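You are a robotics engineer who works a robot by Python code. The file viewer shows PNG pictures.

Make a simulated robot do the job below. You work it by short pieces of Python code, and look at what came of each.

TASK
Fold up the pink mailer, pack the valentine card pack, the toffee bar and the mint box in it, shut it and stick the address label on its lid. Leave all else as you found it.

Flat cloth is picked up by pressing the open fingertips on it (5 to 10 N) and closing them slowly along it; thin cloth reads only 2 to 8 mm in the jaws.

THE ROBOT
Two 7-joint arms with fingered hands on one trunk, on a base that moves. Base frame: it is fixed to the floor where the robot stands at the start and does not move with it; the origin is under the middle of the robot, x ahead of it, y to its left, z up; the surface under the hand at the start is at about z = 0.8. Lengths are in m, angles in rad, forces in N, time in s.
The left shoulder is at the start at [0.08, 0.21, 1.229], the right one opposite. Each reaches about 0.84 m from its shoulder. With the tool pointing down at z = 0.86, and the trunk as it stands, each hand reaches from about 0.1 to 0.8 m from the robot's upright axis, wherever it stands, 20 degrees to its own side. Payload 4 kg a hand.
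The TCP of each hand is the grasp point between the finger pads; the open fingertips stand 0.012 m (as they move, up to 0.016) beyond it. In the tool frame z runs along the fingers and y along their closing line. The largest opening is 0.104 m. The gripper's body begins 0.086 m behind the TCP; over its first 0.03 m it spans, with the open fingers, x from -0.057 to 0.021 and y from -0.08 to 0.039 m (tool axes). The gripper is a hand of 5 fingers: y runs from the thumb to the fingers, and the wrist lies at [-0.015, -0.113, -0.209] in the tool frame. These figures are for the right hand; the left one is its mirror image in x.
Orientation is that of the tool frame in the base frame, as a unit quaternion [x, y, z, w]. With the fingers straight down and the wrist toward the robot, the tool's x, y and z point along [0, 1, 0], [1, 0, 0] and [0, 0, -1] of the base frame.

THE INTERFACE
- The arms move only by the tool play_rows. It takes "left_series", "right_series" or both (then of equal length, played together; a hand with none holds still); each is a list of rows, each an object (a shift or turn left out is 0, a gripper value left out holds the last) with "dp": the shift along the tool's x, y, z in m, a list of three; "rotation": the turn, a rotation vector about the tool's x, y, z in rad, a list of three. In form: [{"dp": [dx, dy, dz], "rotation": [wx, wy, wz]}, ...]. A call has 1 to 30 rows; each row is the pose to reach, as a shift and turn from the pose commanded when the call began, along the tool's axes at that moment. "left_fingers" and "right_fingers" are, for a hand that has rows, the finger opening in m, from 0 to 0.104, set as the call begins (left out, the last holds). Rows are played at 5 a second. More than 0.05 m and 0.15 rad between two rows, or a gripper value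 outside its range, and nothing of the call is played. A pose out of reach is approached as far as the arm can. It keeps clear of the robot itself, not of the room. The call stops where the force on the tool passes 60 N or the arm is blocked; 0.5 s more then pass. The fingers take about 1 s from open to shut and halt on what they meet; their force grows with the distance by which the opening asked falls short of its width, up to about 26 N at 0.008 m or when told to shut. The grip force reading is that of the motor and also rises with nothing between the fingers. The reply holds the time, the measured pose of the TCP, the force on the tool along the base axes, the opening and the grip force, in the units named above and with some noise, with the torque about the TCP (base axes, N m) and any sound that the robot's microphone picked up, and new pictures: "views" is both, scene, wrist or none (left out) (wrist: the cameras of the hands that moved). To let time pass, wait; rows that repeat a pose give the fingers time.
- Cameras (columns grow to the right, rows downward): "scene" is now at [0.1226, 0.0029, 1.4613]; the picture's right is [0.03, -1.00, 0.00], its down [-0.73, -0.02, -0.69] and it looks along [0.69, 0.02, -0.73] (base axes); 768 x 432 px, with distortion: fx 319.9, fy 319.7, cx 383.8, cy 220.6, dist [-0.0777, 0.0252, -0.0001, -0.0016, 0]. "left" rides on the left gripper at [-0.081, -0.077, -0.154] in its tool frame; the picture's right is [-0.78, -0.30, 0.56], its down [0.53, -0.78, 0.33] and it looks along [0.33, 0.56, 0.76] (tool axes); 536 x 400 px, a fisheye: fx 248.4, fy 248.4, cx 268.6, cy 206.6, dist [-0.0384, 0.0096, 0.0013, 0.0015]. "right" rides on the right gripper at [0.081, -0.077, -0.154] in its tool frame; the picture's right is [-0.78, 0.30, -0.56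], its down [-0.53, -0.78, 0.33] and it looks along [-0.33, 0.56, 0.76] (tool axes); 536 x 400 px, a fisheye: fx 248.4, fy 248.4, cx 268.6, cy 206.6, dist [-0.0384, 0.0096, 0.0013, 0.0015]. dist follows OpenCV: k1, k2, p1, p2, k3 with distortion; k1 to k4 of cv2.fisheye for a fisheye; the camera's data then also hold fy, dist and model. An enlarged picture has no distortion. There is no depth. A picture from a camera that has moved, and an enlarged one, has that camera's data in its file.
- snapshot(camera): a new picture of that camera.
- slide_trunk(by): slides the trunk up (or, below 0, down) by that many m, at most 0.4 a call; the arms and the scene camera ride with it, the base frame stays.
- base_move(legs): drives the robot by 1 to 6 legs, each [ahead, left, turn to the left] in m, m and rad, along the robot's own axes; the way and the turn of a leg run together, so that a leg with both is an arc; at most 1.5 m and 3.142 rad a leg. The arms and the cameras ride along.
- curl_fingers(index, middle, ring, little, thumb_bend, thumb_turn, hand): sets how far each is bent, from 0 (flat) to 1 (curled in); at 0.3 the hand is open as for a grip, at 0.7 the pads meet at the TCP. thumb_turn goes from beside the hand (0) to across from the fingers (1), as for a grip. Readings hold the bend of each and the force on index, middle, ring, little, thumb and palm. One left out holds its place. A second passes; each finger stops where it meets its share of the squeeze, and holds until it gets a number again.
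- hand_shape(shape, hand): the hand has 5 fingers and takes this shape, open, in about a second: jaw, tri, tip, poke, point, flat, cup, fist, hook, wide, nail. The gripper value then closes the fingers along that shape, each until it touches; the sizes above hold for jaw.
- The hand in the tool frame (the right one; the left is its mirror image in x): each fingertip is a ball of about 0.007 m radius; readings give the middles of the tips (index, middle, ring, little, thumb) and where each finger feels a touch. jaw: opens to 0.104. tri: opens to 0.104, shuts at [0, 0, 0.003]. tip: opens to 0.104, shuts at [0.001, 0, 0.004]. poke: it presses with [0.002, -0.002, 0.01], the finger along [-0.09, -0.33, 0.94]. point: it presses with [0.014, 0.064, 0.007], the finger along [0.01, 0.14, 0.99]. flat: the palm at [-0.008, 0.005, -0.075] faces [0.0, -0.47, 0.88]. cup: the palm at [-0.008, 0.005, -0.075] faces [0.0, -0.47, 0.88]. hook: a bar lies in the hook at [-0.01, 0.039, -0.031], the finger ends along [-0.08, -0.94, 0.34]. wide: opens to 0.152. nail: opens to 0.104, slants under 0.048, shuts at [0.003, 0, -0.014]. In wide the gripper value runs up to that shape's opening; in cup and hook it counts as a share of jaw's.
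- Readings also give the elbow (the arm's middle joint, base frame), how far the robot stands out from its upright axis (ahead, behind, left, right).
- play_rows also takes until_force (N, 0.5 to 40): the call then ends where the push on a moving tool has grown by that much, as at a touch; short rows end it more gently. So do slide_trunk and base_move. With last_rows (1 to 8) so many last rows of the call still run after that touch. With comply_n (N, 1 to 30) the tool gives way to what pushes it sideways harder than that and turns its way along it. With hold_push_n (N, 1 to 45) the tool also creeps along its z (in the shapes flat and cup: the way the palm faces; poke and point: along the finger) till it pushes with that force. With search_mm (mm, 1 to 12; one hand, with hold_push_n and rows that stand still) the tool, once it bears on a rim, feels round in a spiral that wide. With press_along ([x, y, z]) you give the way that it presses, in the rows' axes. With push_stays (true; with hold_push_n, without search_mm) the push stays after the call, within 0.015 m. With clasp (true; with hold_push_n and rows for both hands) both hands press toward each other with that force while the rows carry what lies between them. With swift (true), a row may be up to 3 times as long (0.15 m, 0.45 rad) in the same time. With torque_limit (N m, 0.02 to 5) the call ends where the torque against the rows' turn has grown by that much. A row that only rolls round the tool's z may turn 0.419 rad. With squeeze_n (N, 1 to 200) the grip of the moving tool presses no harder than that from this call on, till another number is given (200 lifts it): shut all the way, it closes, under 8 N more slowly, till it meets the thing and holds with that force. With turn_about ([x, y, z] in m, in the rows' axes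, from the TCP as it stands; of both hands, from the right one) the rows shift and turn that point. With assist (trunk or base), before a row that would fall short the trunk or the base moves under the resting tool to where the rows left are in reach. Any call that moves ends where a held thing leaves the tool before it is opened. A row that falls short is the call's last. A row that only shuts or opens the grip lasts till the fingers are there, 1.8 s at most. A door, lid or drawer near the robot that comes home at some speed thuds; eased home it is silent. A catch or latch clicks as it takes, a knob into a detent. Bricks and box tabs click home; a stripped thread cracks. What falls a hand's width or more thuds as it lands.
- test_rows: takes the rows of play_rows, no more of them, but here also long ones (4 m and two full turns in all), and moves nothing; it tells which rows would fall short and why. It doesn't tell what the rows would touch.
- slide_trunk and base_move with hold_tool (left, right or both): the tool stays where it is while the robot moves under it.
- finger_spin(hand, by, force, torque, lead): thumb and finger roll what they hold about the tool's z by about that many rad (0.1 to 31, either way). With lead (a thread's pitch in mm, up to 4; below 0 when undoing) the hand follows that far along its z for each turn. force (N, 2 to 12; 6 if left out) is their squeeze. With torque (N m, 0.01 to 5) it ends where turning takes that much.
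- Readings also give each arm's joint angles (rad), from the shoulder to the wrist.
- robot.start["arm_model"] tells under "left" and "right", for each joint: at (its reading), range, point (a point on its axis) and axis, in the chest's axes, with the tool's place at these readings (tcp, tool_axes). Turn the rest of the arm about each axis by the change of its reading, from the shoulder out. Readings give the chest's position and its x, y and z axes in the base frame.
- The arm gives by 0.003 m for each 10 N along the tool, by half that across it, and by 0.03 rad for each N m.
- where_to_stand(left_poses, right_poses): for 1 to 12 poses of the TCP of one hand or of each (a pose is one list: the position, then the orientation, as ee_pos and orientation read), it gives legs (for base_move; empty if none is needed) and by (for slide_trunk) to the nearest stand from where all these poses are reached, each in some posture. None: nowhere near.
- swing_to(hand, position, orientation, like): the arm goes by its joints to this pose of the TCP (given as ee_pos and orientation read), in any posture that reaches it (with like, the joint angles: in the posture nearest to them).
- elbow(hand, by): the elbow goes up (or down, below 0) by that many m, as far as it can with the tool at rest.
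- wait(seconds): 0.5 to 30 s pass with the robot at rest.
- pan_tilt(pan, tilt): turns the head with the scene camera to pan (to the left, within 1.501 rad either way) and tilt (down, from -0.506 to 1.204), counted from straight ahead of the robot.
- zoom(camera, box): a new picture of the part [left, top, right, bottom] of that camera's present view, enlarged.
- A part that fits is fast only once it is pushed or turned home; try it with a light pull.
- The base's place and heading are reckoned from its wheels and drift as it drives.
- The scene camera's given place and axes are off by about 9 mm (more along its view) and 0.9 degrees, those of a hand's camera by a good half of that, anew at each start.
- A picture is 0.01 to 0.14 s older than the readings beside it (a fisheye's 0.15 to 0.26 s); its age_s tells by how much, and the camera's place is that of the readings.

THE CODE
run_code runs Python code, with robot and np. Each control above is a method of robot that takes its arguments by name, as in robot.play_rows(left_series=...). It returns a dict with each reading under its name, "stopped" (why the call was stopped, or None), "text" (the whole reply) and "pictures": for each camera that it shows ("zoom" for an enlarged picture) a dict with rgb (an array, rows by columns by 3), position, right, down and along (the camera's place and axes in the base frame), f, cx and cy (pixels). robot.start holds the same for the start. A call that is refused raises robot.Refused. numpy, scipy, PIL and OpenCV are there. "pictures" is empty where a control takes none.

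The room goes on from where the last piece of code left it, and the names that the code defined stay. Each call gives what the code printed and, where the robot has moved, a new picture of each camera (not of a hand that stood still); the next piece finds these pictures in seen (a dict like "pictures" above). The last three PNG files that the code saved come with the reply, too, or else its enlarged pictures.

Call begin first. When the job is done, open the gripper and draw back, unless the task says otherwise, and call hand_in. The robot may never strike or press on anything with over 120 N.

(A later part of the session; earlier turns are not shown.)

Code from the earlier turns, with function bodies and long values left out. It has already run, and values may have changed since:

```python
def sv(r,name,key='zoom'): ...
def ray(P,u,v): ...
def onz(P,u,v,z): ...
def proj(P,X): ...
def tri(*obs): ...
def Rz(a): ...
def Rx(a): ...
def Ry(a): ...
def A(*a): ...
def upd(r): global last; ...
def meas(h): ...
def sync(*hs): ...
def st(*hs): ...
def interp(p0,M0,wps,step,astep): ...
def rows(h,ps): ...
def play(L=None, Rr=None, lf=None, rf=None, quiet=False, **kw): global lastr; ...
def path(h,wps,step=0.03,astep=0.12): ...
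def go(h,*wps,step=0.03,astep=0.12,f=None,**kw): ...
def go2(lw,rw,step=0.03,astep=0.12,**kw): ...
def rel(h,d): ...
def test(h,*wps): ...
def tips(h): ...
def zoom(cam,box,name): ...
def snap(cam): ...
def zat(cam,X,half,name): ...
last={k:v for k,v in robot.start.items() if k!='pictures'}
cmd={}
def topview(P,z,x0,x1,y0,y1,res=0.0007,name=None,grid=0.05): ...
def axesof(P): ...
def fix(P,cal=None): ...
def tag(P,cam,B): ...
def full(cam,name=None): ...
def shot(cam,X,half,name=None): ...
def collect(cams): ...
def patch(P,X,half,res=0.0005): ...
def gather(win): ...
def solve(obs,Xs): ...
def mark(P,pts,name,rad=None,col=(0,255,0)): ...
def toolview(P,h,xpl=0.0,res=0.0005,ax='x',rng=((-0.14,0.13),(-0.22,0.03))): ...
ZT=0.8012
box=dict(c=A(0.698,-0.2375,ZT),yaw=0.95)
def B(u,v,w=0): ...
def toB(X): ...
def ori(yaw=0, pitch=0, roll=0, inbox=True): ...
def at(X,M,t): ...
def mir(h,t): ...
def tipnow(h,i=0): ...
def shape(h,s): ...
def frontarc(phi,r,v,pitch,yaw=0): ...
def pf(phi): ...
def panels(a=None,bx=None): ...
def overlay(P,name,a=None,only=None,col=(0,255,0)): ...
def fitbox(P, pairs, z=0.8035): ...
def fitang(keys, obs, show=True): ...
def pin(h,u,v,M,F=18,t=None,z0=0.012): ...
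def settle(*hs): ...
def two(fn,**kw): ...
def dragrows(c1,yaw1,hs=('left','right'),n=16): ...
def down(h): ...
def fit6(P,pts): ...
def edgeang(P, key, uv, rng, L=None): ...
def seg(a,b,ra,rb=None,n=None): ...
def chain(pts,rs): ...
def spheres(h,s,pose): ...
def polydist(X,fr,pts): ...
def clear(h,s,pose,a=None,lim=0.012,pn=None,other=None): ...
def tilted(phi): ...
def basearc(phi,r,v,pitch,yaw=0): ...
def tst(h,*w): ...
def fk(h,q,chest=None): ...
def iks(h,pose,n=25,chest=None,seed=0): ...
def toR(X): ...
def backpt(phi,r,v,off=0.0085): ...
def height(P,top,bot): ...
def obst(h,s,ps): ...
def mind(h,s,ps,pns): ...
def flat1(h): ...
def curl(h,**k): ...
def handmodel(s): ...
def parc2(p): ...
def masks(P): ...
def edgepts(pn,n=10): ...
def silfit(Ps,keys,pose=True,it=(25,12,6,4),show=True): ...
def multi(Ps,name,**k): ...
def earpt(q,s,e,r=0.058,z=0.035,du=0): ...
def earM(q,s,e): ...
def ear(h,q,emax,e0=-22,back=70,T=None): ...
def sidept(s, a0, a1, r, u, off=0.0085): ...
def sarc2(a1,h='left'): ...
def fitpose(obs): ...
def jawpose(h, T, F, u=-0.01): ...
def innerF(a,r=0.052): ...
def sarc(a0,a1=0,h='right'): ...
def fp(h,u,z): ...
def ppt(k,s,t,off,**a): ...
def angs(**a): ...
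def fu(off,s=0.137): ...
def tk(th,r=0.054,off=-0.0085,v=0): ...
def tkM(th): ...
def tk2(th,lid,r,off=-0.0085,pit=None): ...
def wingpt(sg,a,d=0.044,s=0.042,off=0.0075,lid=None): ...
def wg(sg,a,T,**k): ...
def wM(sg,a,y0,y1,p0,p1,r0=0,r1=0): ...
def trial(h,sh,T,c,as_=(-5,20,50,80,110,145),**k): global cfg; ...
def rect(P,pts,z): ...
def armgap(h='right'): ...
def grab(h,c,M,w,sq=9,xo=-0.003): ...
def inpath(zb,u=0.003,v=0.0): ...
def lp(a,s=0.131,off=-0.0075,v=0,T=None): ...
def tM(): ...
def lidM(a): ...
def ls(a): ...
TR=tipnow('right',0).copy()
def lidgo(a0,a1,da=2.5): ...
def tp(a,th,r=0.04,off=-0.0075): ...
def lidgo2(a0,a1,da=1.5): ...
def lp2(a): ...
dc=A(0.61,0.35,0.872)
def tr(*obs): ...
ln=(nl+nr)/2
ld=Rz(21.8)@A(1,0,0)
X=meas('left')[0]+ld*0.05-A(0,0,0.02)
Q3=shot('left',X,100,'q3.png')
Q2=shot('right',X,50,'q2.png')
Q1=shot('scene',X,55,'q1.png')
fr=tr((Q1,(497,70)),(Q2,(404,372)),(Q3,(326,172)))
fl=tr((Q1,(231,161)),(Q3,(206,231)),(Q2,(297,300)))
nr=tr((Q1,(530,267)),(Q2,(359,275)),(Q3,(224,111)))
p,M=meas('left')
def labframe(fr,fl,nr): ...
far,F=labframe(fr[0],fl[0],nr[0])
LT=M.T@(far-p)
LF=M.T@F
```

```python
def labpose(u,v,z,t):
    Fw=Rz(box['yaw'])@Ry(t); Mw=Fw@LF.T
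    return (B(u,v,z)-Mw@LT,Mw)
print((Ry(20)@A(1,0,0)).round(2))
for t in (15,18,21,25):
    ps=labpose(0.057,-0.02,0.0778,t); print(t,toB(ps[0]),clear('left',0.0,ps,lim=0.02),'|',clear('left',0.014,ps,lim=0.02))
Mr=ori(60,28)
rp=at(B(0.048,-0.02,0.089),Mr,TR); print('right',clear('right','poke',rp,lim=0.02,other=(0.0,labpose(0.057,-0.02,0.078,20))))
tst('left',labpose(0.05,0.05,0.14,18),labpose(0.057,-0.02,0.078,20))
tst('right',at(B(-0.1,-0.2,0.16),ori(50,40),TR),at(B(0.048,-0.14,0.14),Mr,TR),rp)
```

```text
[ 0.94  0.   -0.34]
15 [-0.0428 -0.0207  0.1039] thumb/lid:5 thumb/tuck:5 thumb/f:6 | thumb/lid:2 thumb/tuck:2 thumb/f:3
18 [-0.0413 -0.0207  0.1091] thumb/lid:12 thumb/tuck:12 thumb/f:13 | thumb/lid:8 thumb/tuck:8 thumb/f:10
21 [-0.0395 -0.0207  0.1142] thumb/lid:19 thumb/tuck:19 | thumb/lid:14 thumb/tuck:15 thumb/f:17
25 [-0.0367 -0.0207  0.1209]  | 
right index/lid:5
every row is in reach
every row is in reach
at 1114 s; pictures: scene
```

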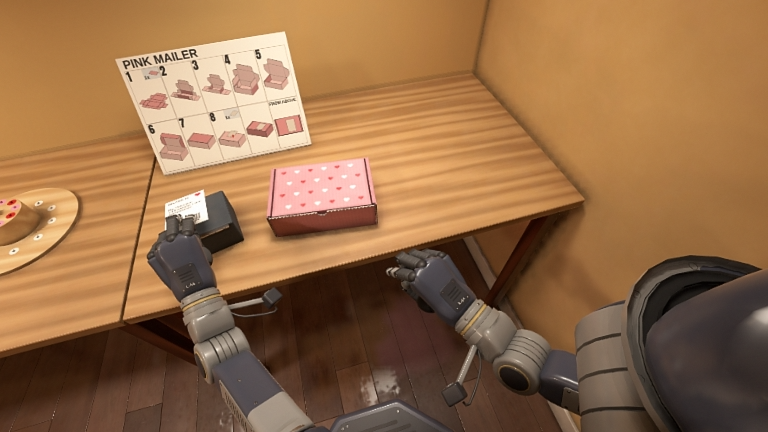

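```python
Q1=shot('scene',B(0,0,0.05),75,'q1.png'); overlay(Q1,'o.png',only=['lid','f','b','sl','sr'])
go('right',at(B(-0.2,-0.2,0.17),ori(45,45),TR),at(B(0.04,-0.15,0.14),Mr,TR),quiet=True)
go('left',labpose(0.05,0.06,0.135,18),labpose(0.057,-0.02,0.097,19),step=0.02,quiet=True)
Q2=shot('right',B(0.01,-0.02,0.08),110,'q2.png'); Q4=shot('scene',B(0,0,0.07),70,'q4.png')
```

```text
R p [ 0.7376 -0.0656  0.9426] err [ 0.0011 -0.0025 -0.001 ] ang 0.1 F [0.3, 0.4, -0.2] w 0.0002 ff [0.1, 0.1, 0.1, 0.1, 0.1, 0.0]
L p [0.6545 0.0651 0.932 ] err [ 0.0013 -0.0023  0.0008] ang 0.3 F [-0.8, -0.4, -0.2] w 0.0001 ff [4.7, 5.0, 0.0, 0.0, 9.8, 0.1]
at 1125 s; pictures: scene, right, left, o.png, q2.png, q4.png
```

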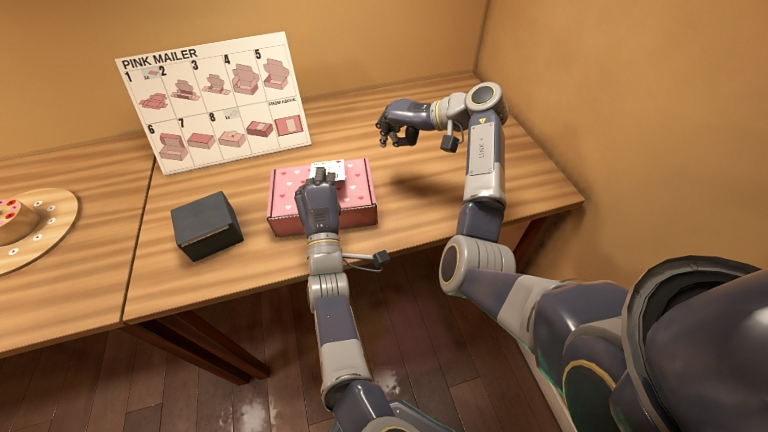

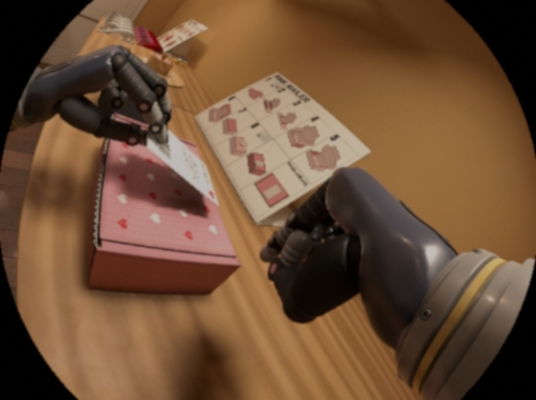

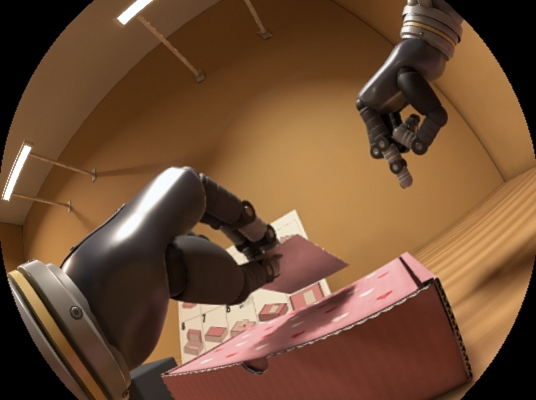

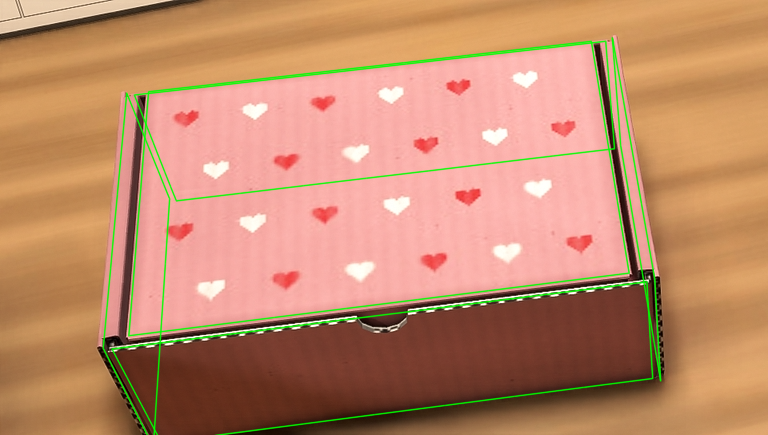

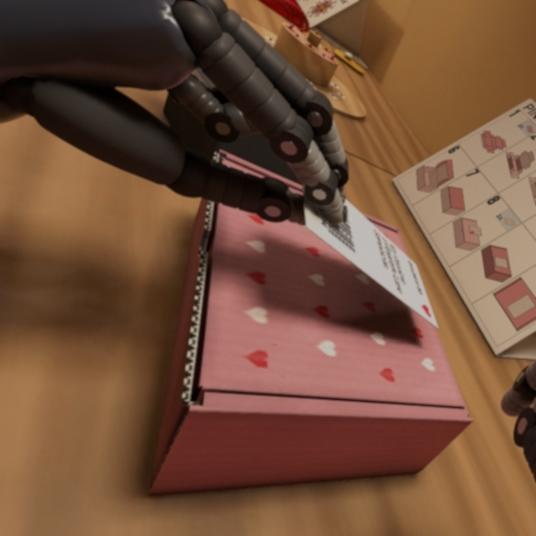

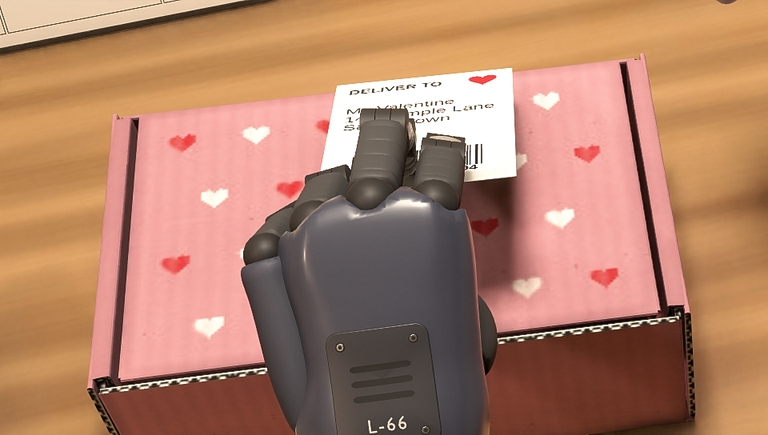

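```python
a=tr((Q4,(512,68)),(Q2,(437,327))); b=tr((Q4,(516,177)),(Q2,(305,224))); c=tr((Q4,(337,85)),(Q2,(400,244)))
print('label',[(toB(x[0]),x[1]) for x in (a,b,c)])
d=tr((Q4,(661,311)),(Q2,(203,388))); e_=tr((Q4,(620,61)),(Q2,(464,407))); print('lid',[(toB(x[0]),x[1]) for x in (d,e_)])
print([toB(onz(Q4,*p,ZT+0.0768)) for p in ((661,311),(620,61),(140,118),(119,379))])
p,M=meas('left'); print('by hand',toB(p+M@LT), toB(p+M@(LT+LF@A(0,-0.0378,0))), toB(p+M@(LT+LF@A(-0.1144,-0.0378,0))))
```

```text
label [(array([ 0.0523, -0.0599,  0.1009]), [0.0011, 0.0011]), (array([-0.0516, -0.058 ,  0.1401]), [0.002, 0.002]), (array([0.0348, 0.0124, 0.1153]), [0.0009, 0.0009])]
lid [(array([-0.0712, -0.1074,  0.0735]), [0.0014, 0.0014]), (array([ 0.0775, -0.1081,  0.0748]), [0.0006, 0.0006])]
[array([-0.0755, -0.1079,  0.0768]), array([ 0.0743, -0.108 ,  0.0768]), array([0.0729, 0.1066, 0.0768]), array([-0.0755,  0.1066,  0.0768])]
by hand [ 0.0584 -0.022   0.0981] [ 0.0585 -0.0598  0.0981] [-0.0498 -0.0601  0.1349]
at 1125 s; pictures: none, as the robot has not moved
```

```python
e=meas('left')[0]-cmd['left'][0]
ps=labpose(0.057,-0.0205,0.084,19); go('left',(ps[0]-e,ps[1]),step=0.004,quiet=True)
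e=meas('left')[0]-cmd['left'][0]
ps=labpose(0.057,-0.0205,0.077,19); go('left',(ps[0]-e,ps[1]),step=0.002); print(lastr.get('heard'))
p,M=meas('left'); print('by hand',toB(p+M@LT))
Q3=shot('left',B(0.02,-0.02,0.085),70,'q3.png'); Q2=shot('right',B(0.03,-0.04,0.085),50,'q2.png'); Q4=shot('scene',B(0,0,0.07),70,'q4.png')
```

```text
L p [0.6527 0.0685 0.9181] err [ 0.0008 -0.0007  0.0006] ang 0.3 F [-0.2, 0.2, -0.2] w 0.0001 ff [4.9, 5.0, 0.1, 0.1, 9.9, 0.1]
>> left_touch: [[-0.0087, 0.0003, 0.0047], [0.0078, 0.0003, 0.0034], -, -, [-0.0005, 0.0001, 0.0028]]
L p [0.6538 0.0659 0.912 ] err [ 0.0014 -0.0016  0.0014] ang 0.3 F [-0.6, 0.1, -0.4] w 0.0001 ff [5.0, 5.0, 0.0, 0.1, 10.0, 0.1]
None
by hand [ 0.0577 -0.0214  0.0783]
at 1127 s; pictures: scene, left, q3.png, q2.png, q4.png
```

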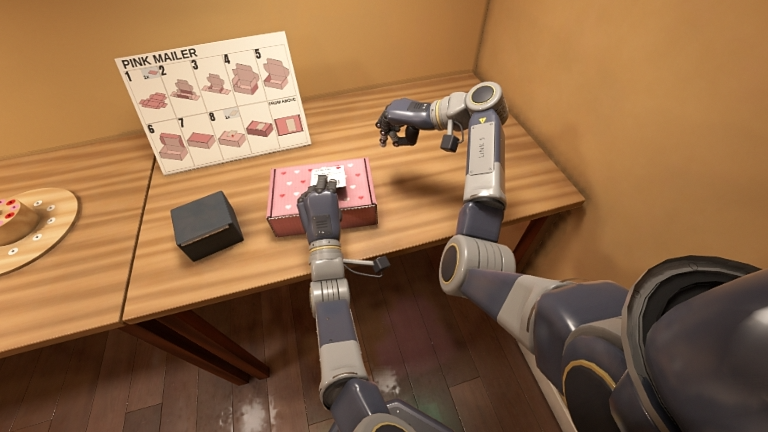

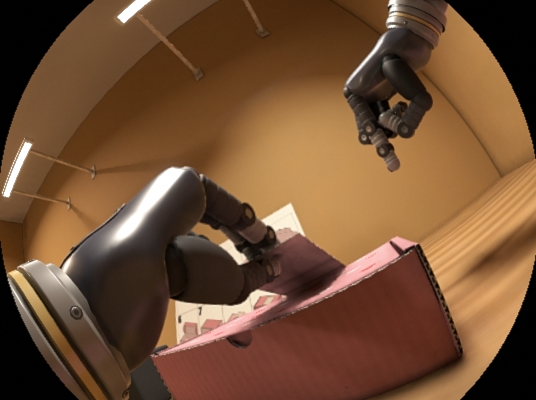

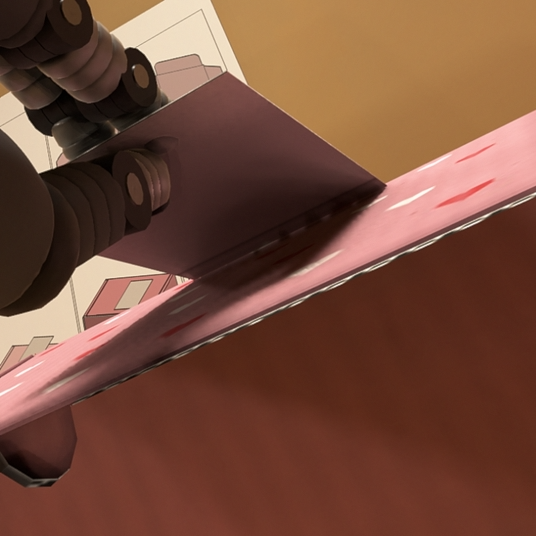

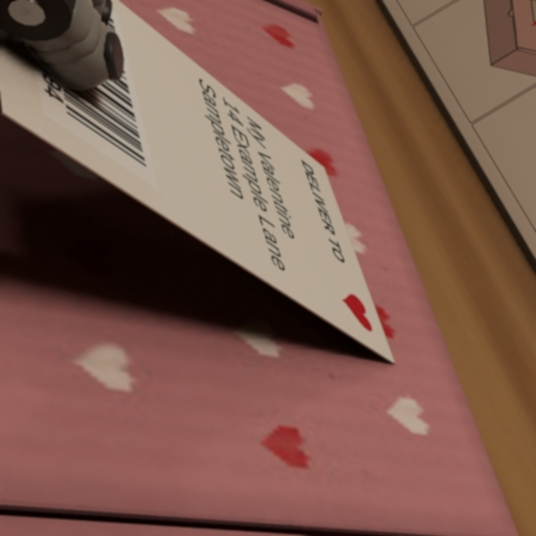

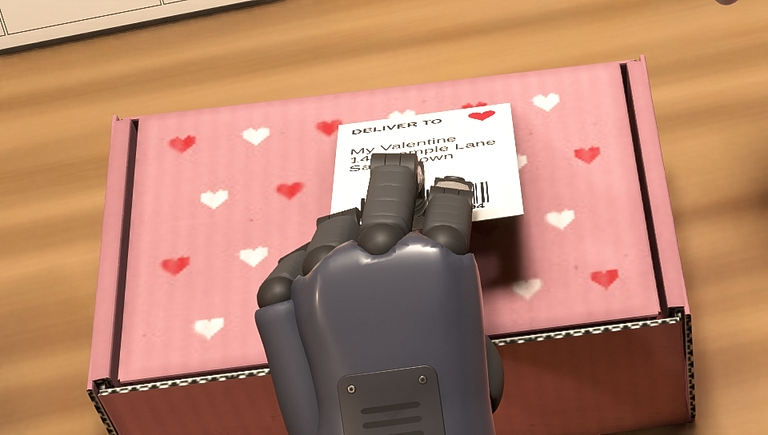

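```python
print([toB(onz(Q4,*p,ZT+0.0772)) for p in ((511,103),(339,124))])
Mr=ori(65,32)
print(clear('right','poke',at(B(0.049,-0.021,0.087),Mr,TR),lim=0.02,other=(0.014,meas('left'))))
go('right',at(B(0.05,-0.05,0.12),Mr,TR),at(B(0.049,-0.021,0.10),Mr,TR),step=0.015,quiet=True)
e=tips('right')[0]-(cmd['right'][0]+cmd['right'][1]@TR); print(e)
go('right',at(B(0.049,-0.021,0.081)-A(e[0],e[1],0),Mr,TR),step=0.0015,until_force=1.0); print(toB(tips('right')[0]),lastr['stopped'],last['right_finger forces'])
Q2=shot('right',B(0.03,-0.02,0.085),80,'q2.png'); Q4=shot('scene',B(0,0,0.07),70,'q4.png')
```

```text
[array([ 0.0553, -0.0571,  0.0772]), array([0.0546, 0.0189, 0.0772])]
index/lid:3 thumb/lid:17
R p [0.746  0.0641 0.9042] err [ 0.002  -0.0019  0.0007] ang 0.5 F [0.0, 0.4, 0.4] w 0.0002 ff [0.1, 0.0, 0.0, 0.0, 0.1, 0.0]
[ 0.0021 -0.0008  0.0006]
>> left_touch: [[-0.0087, -0.0004, 0.0041], [0.0084, -0.0003, 0.0045], -, -, [-0.0006, 0.0002, 0.0032]] | right_touch: [[0.0046, -0.0039, 0.0062], -, -, -, -] | stopped in row 13 (right hand): the force on the tool changed by as much as was asked; the commanded pose now lies on the row's line, as far along as the tool got
STOPPED stopped in row 13 (right hand): the force on the tool changed by as much as was asked; the commanded pose now lies on the row's line, as far along as the tool got
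R p [0.7435 0.0661 0.8885] err [0. 0. 0.] ang 0.0 F [1.1, -0.2, 1.1] w 0.0002 ff [1.4, 0.0, 0.0, 0.0, 0.0, 0.0]
[ 0.0482 -0.0214  0.0847] stopped in row 13 (right hand): the force on the tool changed by as much as was asked; the commanded pose now lies on the row's line, as far along as the tool got [1.4, 0.0, 0.0, 0.0, 0.0, 0.0]
at 1133 s; pictures: scene, right, q2.png, q4.png
```

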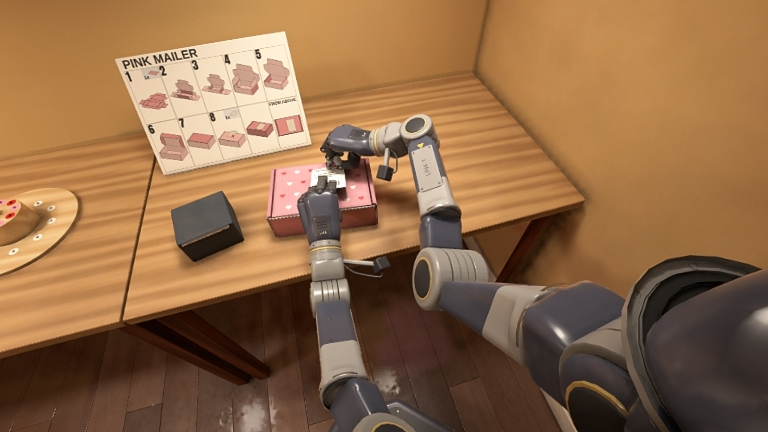

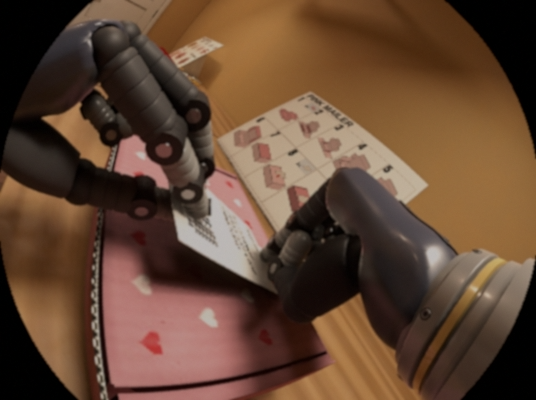

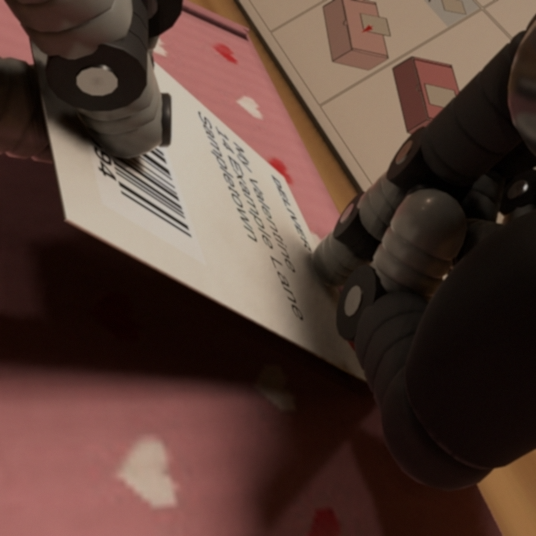

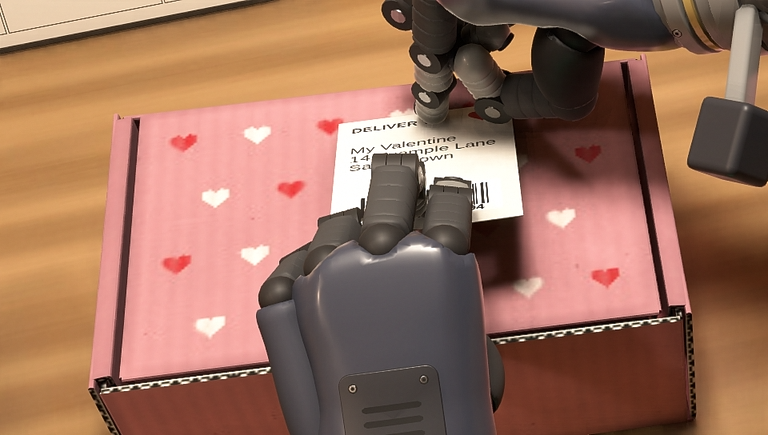

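```python
play(Rr=[cmd['right']]*5,hold_push_n=2.5,push_stays=True,press_along=(cmd['right'][1].T@A(0,0,-1)).tolist()); st('right')
play(L=[cmd['left']]*5,lf=0.012); st(); print(toB(tips('left')[4]),toB(tips('left')[0]))
Q2=shot('right',B(-0.01,-0.02,0.095),80,'q2.png'); Q4=shot('scene',B(0,0,0.07),70,'q4.png')
```

```text
>> left_mean force: [-0.1, 0.12, -0.13] | left_touch: [[-0.0083, -0.0001, 0.0047], [0.0075, -0.0002, 0.0036], -, -, [-0.0007, 0.0005, 0.003]] | right_mean force: [0.72, -0.18, 1.48] | right_touch: [[0.0045, -0.0021, 0.0072], -, -, -, -]
R p [0.7437 0.0646 0.8877] err [0. 0. 0.] ang 0.0 F [0.1, 1.1, 1.6] w 0.0002 ff [1.7, 0.0, 0.1, 0.0, 0.0, 0.0]
>> left_mean force: [0.02, 0.08, -0.3] | right_mean force: [0.39, 0.12, 1.95] | right_touch: [[0.0035, -0.0028, 0.0066], -, -, -, -]
L p [0.6536 0.066  0.9122] err [ 0.0012 -0.0015  0.0016] ang 0.4 F [0.0, 0.2, -0.6] w 0.0101 ff [0.0, 0.0, 0.0, 0.1, 0.2, 0.0]
R p [0.7435 0.0646 0.8872] err [-0.0002  0.     -0.0005] ang 0.0 F [0.0, 0.9, 2.3] w 0.0002 ff [2.4, 0.0, 0.0, 0.0, 0.1, 0.0]
[-0.0419 -0.0225  0.096 ] [-0.0318 -0.0311  0.1224]
at 1136 s; pictures: scene, left, q2.png, q4.png
```

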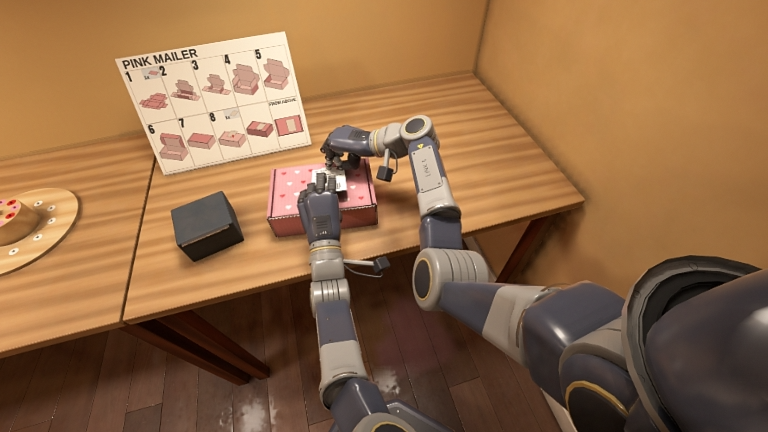

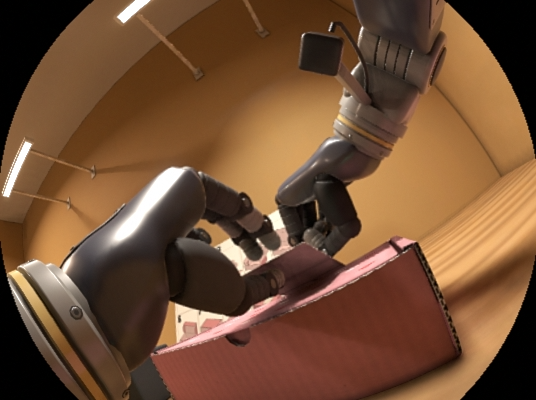

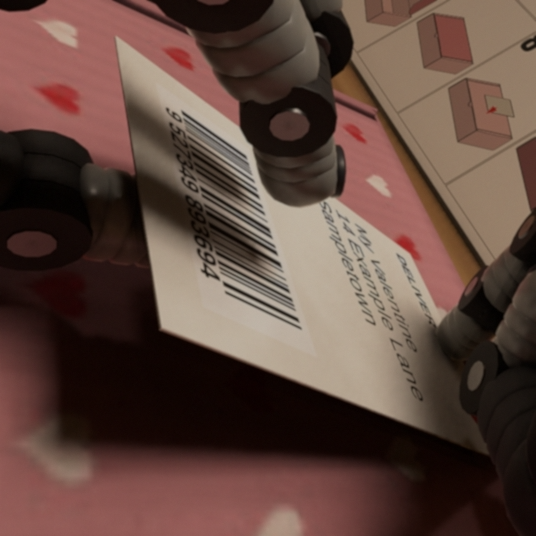

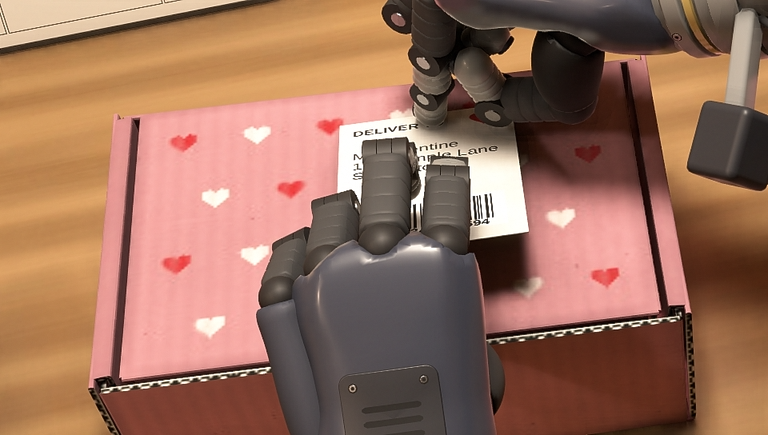

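```python
ub=Rz(box['yaw'])@A(1,0,0)
go('left',rel('left',-ub*0.012+A(0,0,-0.002)),rel('left',-ub*0.03+A(0,0,-0.002)),step=0.002); print(lastr.get('heard'))
r=robot.wait(seconds=1); upd(r); print(r.get('heard'))
go('left',rel('left',-ub*0.05+A(0,0.03,0.03)),quiet=True); st(); print(toB(tips('right')[0]))
Q2=shot('right',B(-0.01,-0.02,0.08),80,'q2.png'); Q4=shot('scene',B(0,0,0.07),70,'q4.png')
```

```text
>> right_touch: [[0.0017, -0.0021, 0.0079], -, -, -, -]
L p [0.6215 0.0665 0.9098] err [-0.0009 -0.0006  0.0012] ang 0.3 F [0.2, -0.5, 0.0] w 0.0102 ff [0.0, 0.0, 0.1, 0.0, 0.0, 0.0]
None
None
L p [0.5709 0.0945 0.9398] err [-0.0015 -0.002   0.0012] ang 0.2 F [0.6, 0.8, -0.3] w 0.0102 ff [0.0, 0.0, 0.0, 0.0, 0.0, 0.0]
L p [0.5709 0.0945 0.9398] err [-0.0015 -0.002   0.0012] ang 0.2 F [0.6, 0.8, -0.3] w 0.0102 ff [0.0, 0.0, 0.0, 0.0, 0.0, 0.0]
R p [0.7427 0.0668 0.8836] err [-0.001   0.0022 -0.0041] ang 0.0 F [-0.4, -0.1, 2.6] w 0.0002 ff [2.6, 0.0, 0.0, 0.0, 0.0, 0.1]
[ 0.048  -0.0196  0.08  ]
at 1142 s; pictures: scene, left, q2.png, q4.png
```

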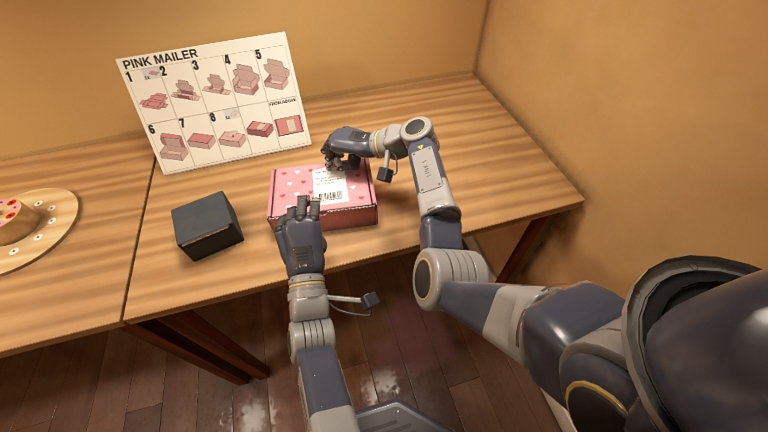

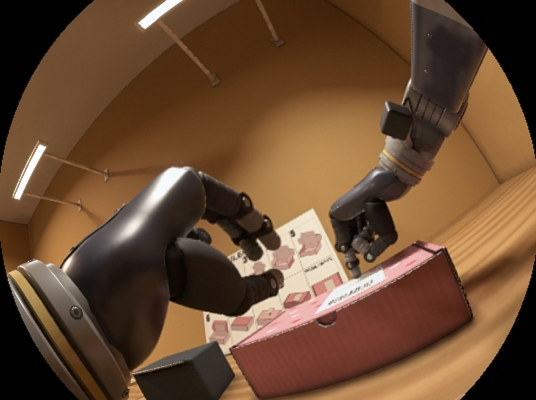

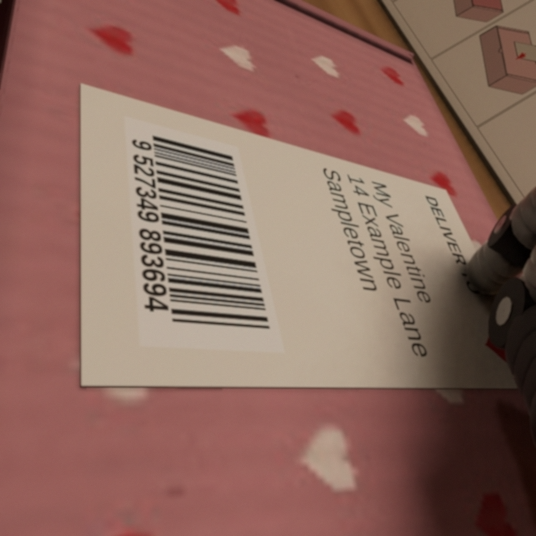

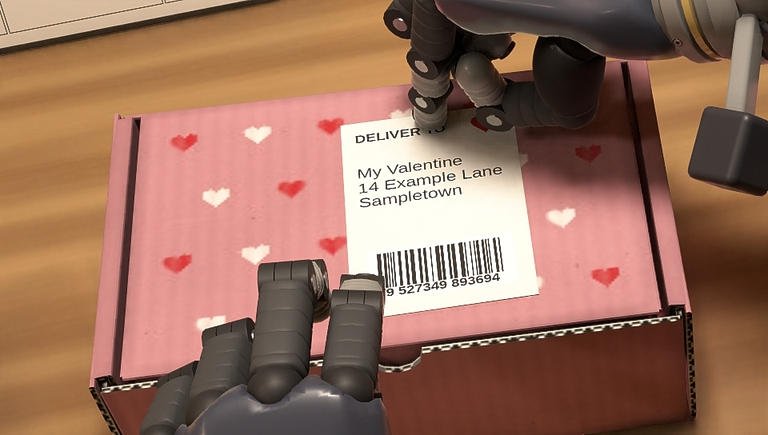

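```python
go('left',rel('left',A(-0.02,0.12,0.0)),quiet=True)
Q0=shot('scene',B(0,0,0.07),70,'q0.png')
dn=lambda:(cmd['right'][1].T@A(0,0,-1)).tolist()
for F in (4,6):
    play(Rr=[cmd['right']]*8,hold_push_n=F,push_stays=True,press_along=dn()); st('right'); print(toB(tips('right')[0]))
Q3=shot('left',B(-0.03,-0.02,0.07),80,'q3.png'); Q4=shot('scene',B(0,0,0.07),70,'q4.png')
```

```text
L p [0.5526 0.2162 0.9399] err [ 0.0002 -0.0003  0.0013] ang 0.4 F [0.5, 0.3, -0.6] w 0.0102 ff [0.0, 0.0, 0.0, 0.0, 0.0, 0.0]
>> left_mean force: [0.27, -0.07, 0.01] | right_mean force: [-0.05, -0.49, 3.44] | right_touch: [[0.0023, 0.0023, 0.0097], -, -, -, -]
R p [0.7424 0.0648 0.8826] err [0. 0. 0.] ang 0.0 F [0.3, 0.2, 4.0] w 0.0002 ff [4.1, 0.0, 0.1, 0.0, 0.0, 0.0]
[ 0.0486 -0.0192  0.0798]
>> left_mean force: [0.08, -0.18, 0.1] | right_mean force: [0.68, 0.87, 5.34] | right_touch: [[0.0026, -0.0023, 0.0076], -, -, -, -]
R p [0.7427 0.0661 0.8823] err [0. 0. 0.] ang 0.0 F [1.3, 1.7, 6.8] w 0.0002 ff [6.0, 0.1, 0.0, 0.0, 0.0, 0.0]
[ 0.0482 -0.0208  0.0787]
at 1148 s; pictures: scene, left, q0.png, q3.png, q4.png
```

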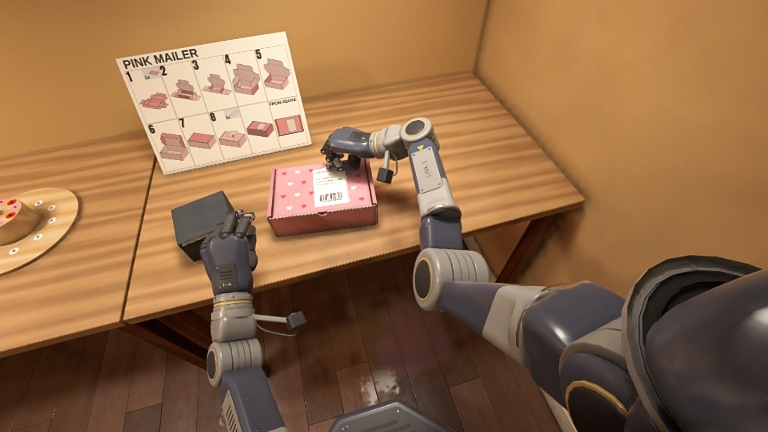

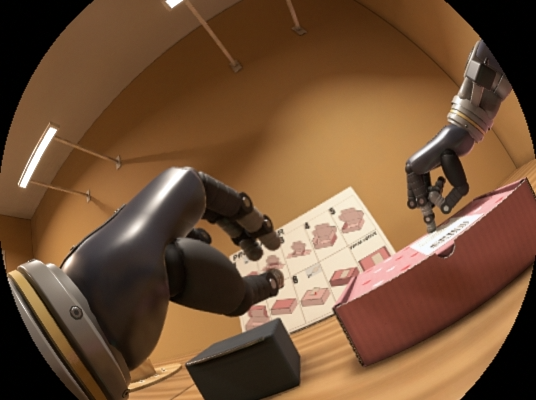

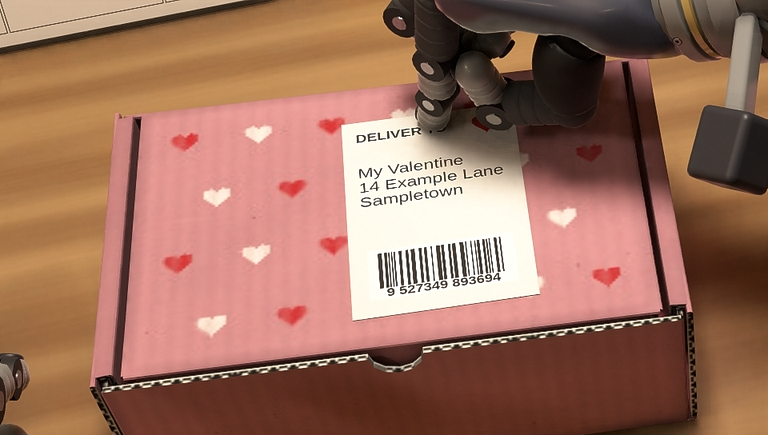

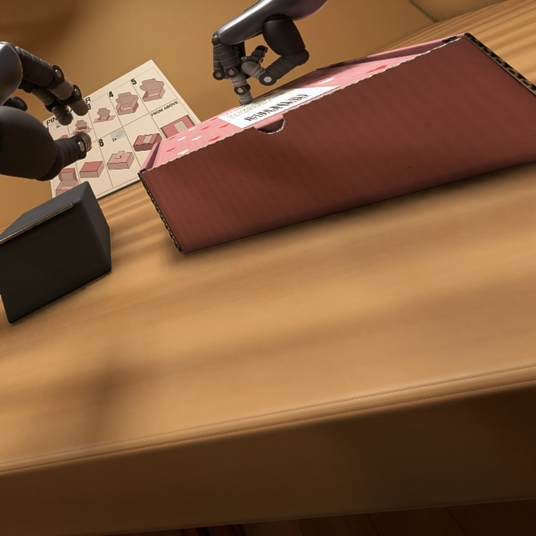

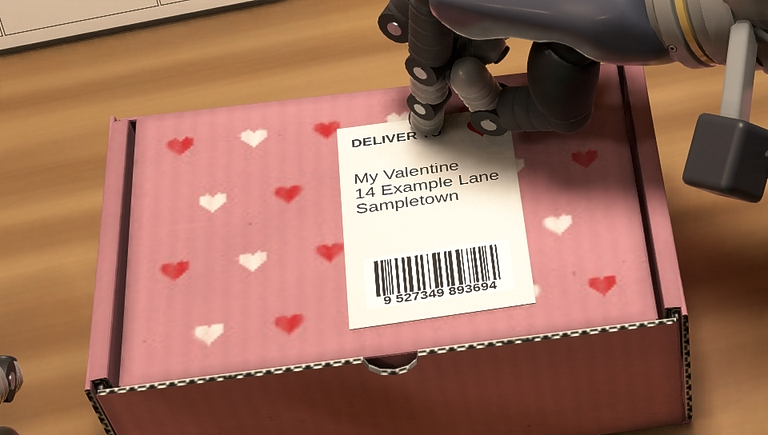

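```python
def dab(u,v,F=6,z0=0.092):
    go('right',rel('right',[0,0,0.012]),step=0.006,quiet=True); settle('right')
    go('right',at(B(u,v,z0+0.004),Mr,TR),step=0.015,quiet=True)
    go('right',at(B(u,v,0.066),Mr,TR),step=0.003,until_force=1.5,quiet=True); sync(); z1=toB(tips('right')[0])[2]
    play(Rr=[cmd['right']]*10,hold_push_n=F,press_along=dn(),quiet=True); sync()
    print('DAB',u,v,'first',z1,'tip',toB(tips('right')[0]),'ff',last['right_finger forces'],lastr.get('right_mean force'),lastr.get('heard'))
dab(0.0,-0.02)
Q3=shot('left',B(-0.03,-0.02,0.07),50,'q3.png'); Q4=shot('scene',B(0,0,0.07),70,'q4.png')
```

```text
R p [0.7424 0.0662 0.8906] err [-0.0003  0.0001 -0.0037] ang 0.4 F [-0.1, 0.0, 0.5] w 0.0002 ff [0.0, 0.1, 0.1, 0.0, 0.0, 0.0]
R p [0.6947 0.0659 0.9019] err [-0.0003 -0.0004  0.0024] ang 0.5 F [0.6, 0.6, 0.1] w 0.0002 ff [0.0, 0.0, 0.1, 0.0, 0.1, 0.1]
STOPPED stopped in row 8 (right hand): the force on the tool changed by as much as was asked; the commanded pose now lies on the row's line, as far along as the tool got
R p [0.6958 0.0656 0.8818] err [0. 0. 0.] ang 0.0 F [0.3, 0.4, 0.4] w 0.0002 ff [1.0, 0.1, 0.1, 0.0, 0.0, 0.0]
DAB 0.0 -0.02 first 0.07726794395533387 tip [ 0.0017 -0.0195  0.0786] ff [6.3, 0.0, 0.0, 0.0, 0.1, 0.0] [-0.52, 0.23, 5.29] None
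at 1156 s; pictures: scene, right, q3.png, q4.png
```

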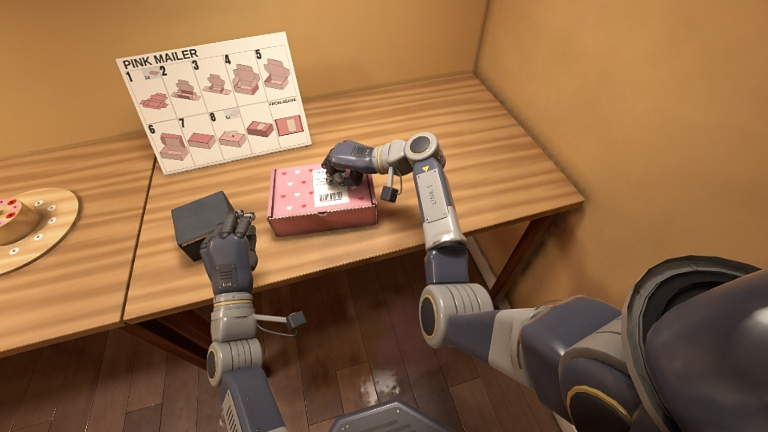

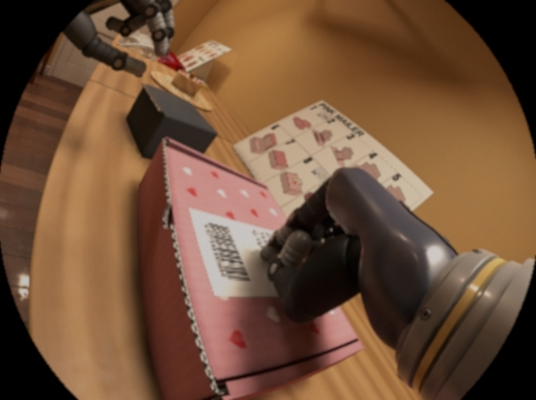

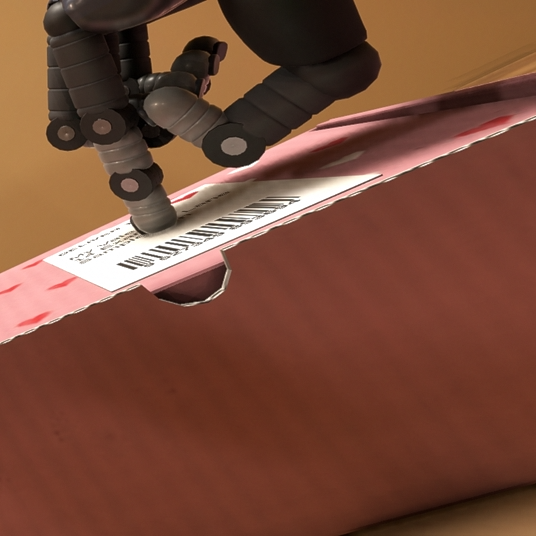

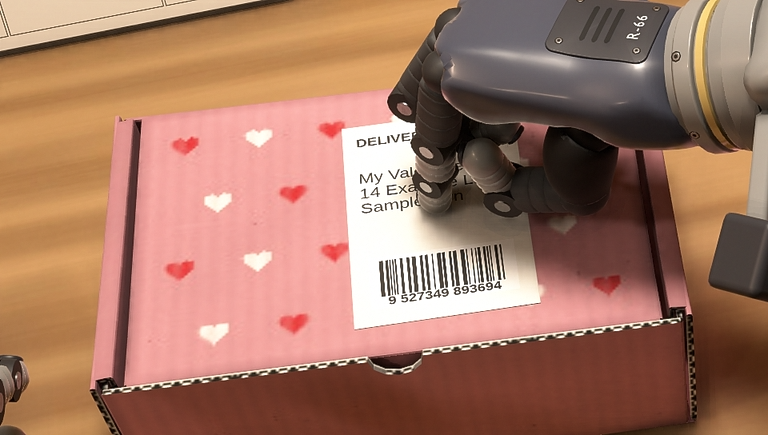

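```python
import io,contextlib
for u,v in ((-0.044,-0.02),(-0.044,0.006),(0.0,0.006),(0.044,0.006),(0.044,-0.046),(0.0,-0.046),(-0.044,-0.046),(-0.02,-0.02),(0.022,-0.02)):
    buf=io.StringIO()
    with contextlib.redirect_stdout(buf): dab(u,v,F=7,z0=0.086)
    print([l for l in buf.getvalue().split('\n') if l.startswith('DAB')][0])
    if last['right_finger forces'][0]>12: break
Q4=shot('scene',B(0,0,0.07),70,'q4.png')
```

```text
DAB -0.044 -0.02 first 0.07732474350035856 tip [-0.0465 -0.0236  0.077 ] ff [8.6, 0.0, 0.0, 0.0, 0.0, 0.0] [-0.02, 0.73, 6.63] None
DAB -0.044 0.006 first 0.07708550178101825 tip [-0.0437  0.0093  0.0753] ff [6.5, 0.0, 0.1, 0.1, 0.0, 0.0] [-0.3, -0.05, 6.13] None
DAB 0.0 0.006 first 0.07977393869362615 tip [-0.0007  0.0081  0.0782] ff [6.5, 0.1, 0.0, 0.0, 0.1, 0.0] [-1.1, -0.08, 5.78] None
DAB 0.044 0.006 first 0.0813328304703359 tip [0.0457 0.0075 0.0788] ff [7.4, 0.0, 0.0, 0.1, 0.0, 0.1] [-0.48, -0.2, 5.8] None
DAB 0.044 -0.046 first 0.0804775934904397 tip [ 0.0447 -0.0451  0.0792] ff [7.2, 0.1, 0.0, 0.0, 0.0, 0.1] [-0.74, -0.37, 6.36] None
DAB 0.0 -0.046 first 0.07751955848508674 tip [ 0.0022 -0.0448  0.0765] ff [7.2, 0.2, 0.0, 0.0, 0.0, 0.0] [-1.02, -0.25, 5.98] None
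DAB -0.044 -0.046 first 0.07737838204527103 tip [-0.0424 -0.047   0.0771] ff [6.4, 0.0, 0.1, 0.1, 0.0, 0.1] [-0.32, -0.2, 5.82] None
DAB -0.02 -0.02 first 0.07934649881053524 tip [-0.0196 -0.0188  0.0769] ff [8.1, 0.0, 0.0, 0.0, 0.1, 0.1] [-0.51, -0.09, 5.91] None
DAB 0.022 -0.02 first 0.08046305536120557 tip [ 0.0226 -0.0187  0.0798] ff [7.6, 0.1, 0.0, 0.0, 0.0, 0.0] [-0.64, 0.12, 5.99] None
at 1215 s; pictures: scene, right, q4.png
```

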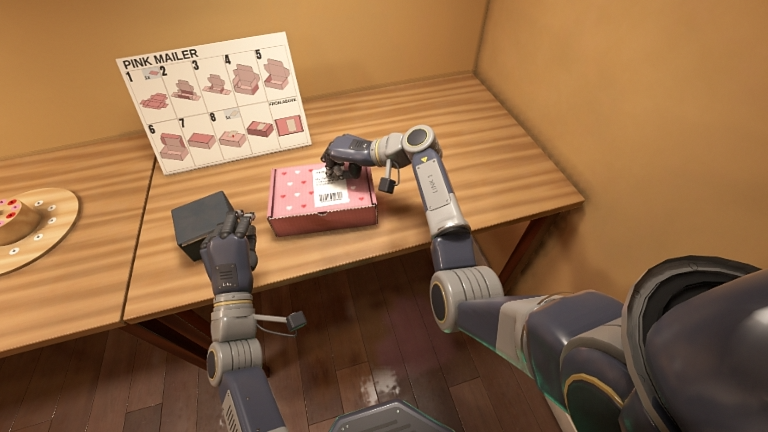

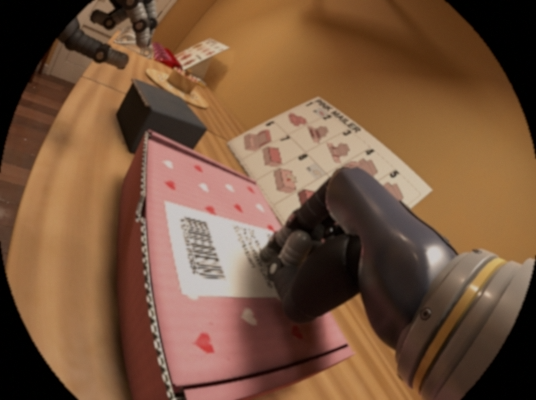

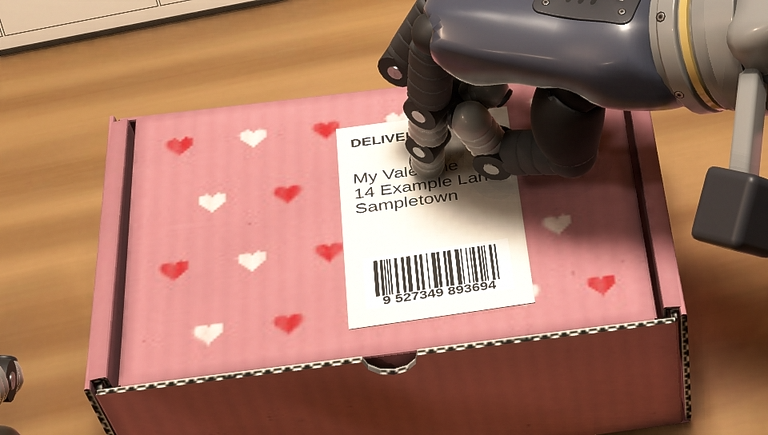

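```python
dab(0.0,-0.03,F=2,z0=0.086)
Qa=shot('scene',B(-0.035,0.0,0.075),35,'qa.png')
vb=Rz(box['yaw'])@A(0,1,0); p,M=cmd['right']
play(Rr=[(p+vb*0.001*i,M) for i in range(1,11)]+[(p+vb*0.010,M)]*3,hold_push_n=2,press_along=dn()); sync(); st('right'); print(toB(tips('right')[0]))
Qb=shot('scene',B(-0.035,0.0,0.075),35,'qb.png')
```

```text
R p [0.7169 0.0663 0.8909] err [ 0.0001 -0.0004 -0.0035] ang 0.3 F [0.1, 0.1, -0.5] w 0.0002 ff [0.0, 0.0, 0.0, 0.0, 0.0, 0.0]
R p [0.6948 0.0566 0.8923] err [-0.0003  0.0003 -0.0012] ang 0.2 F [0.8, 0.3, 0.3] w 0.0002 ff [0.0, 0.1, 0.1, 0.0, 0.1, 0.0]
STOPPED stopped in row 5 (right hand): the force on the tool changed by as much as was asked; the commanded pose now lies on the row's line, as far along as the tool got
R p [0.6962 0.0557 0.8823] err [0. 0. 0.] ang 0.0 F [-0.8, 0.3, 1.2] w 0.0002 ff [1.2, 0.1, 0.1, 0.1, 0.1, 0.0]
DAB 0.0 -0.03 first 0.07927388644182587 tip [ 0.0016 -0.0293  0.0789] ff [1.9, 0.0, 0.1, 0.0, 0.1, 0.0] [-0.33, 0.17, 1.72] None
>> left_mean force: [0.18, -0.1, -0.17] | right_mean force: [0.28, -0.17, 1.47] | right_touch: [[0.0026, -0.0025, 0.008], -, -, -, -]
R p [0.6947 0.0654 0.8815] err [0. 0. 0.] ang 0.0 F [-0.4, 0.4, 1.7] w 0.0002 ff [1.6, 0.0, 0.0, 0.0, 0.1, 0.1]
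[ 0.0005 -0.0192  0.0785]
at 1224 s; pictures: scene, right, qa.png, qb.png
```

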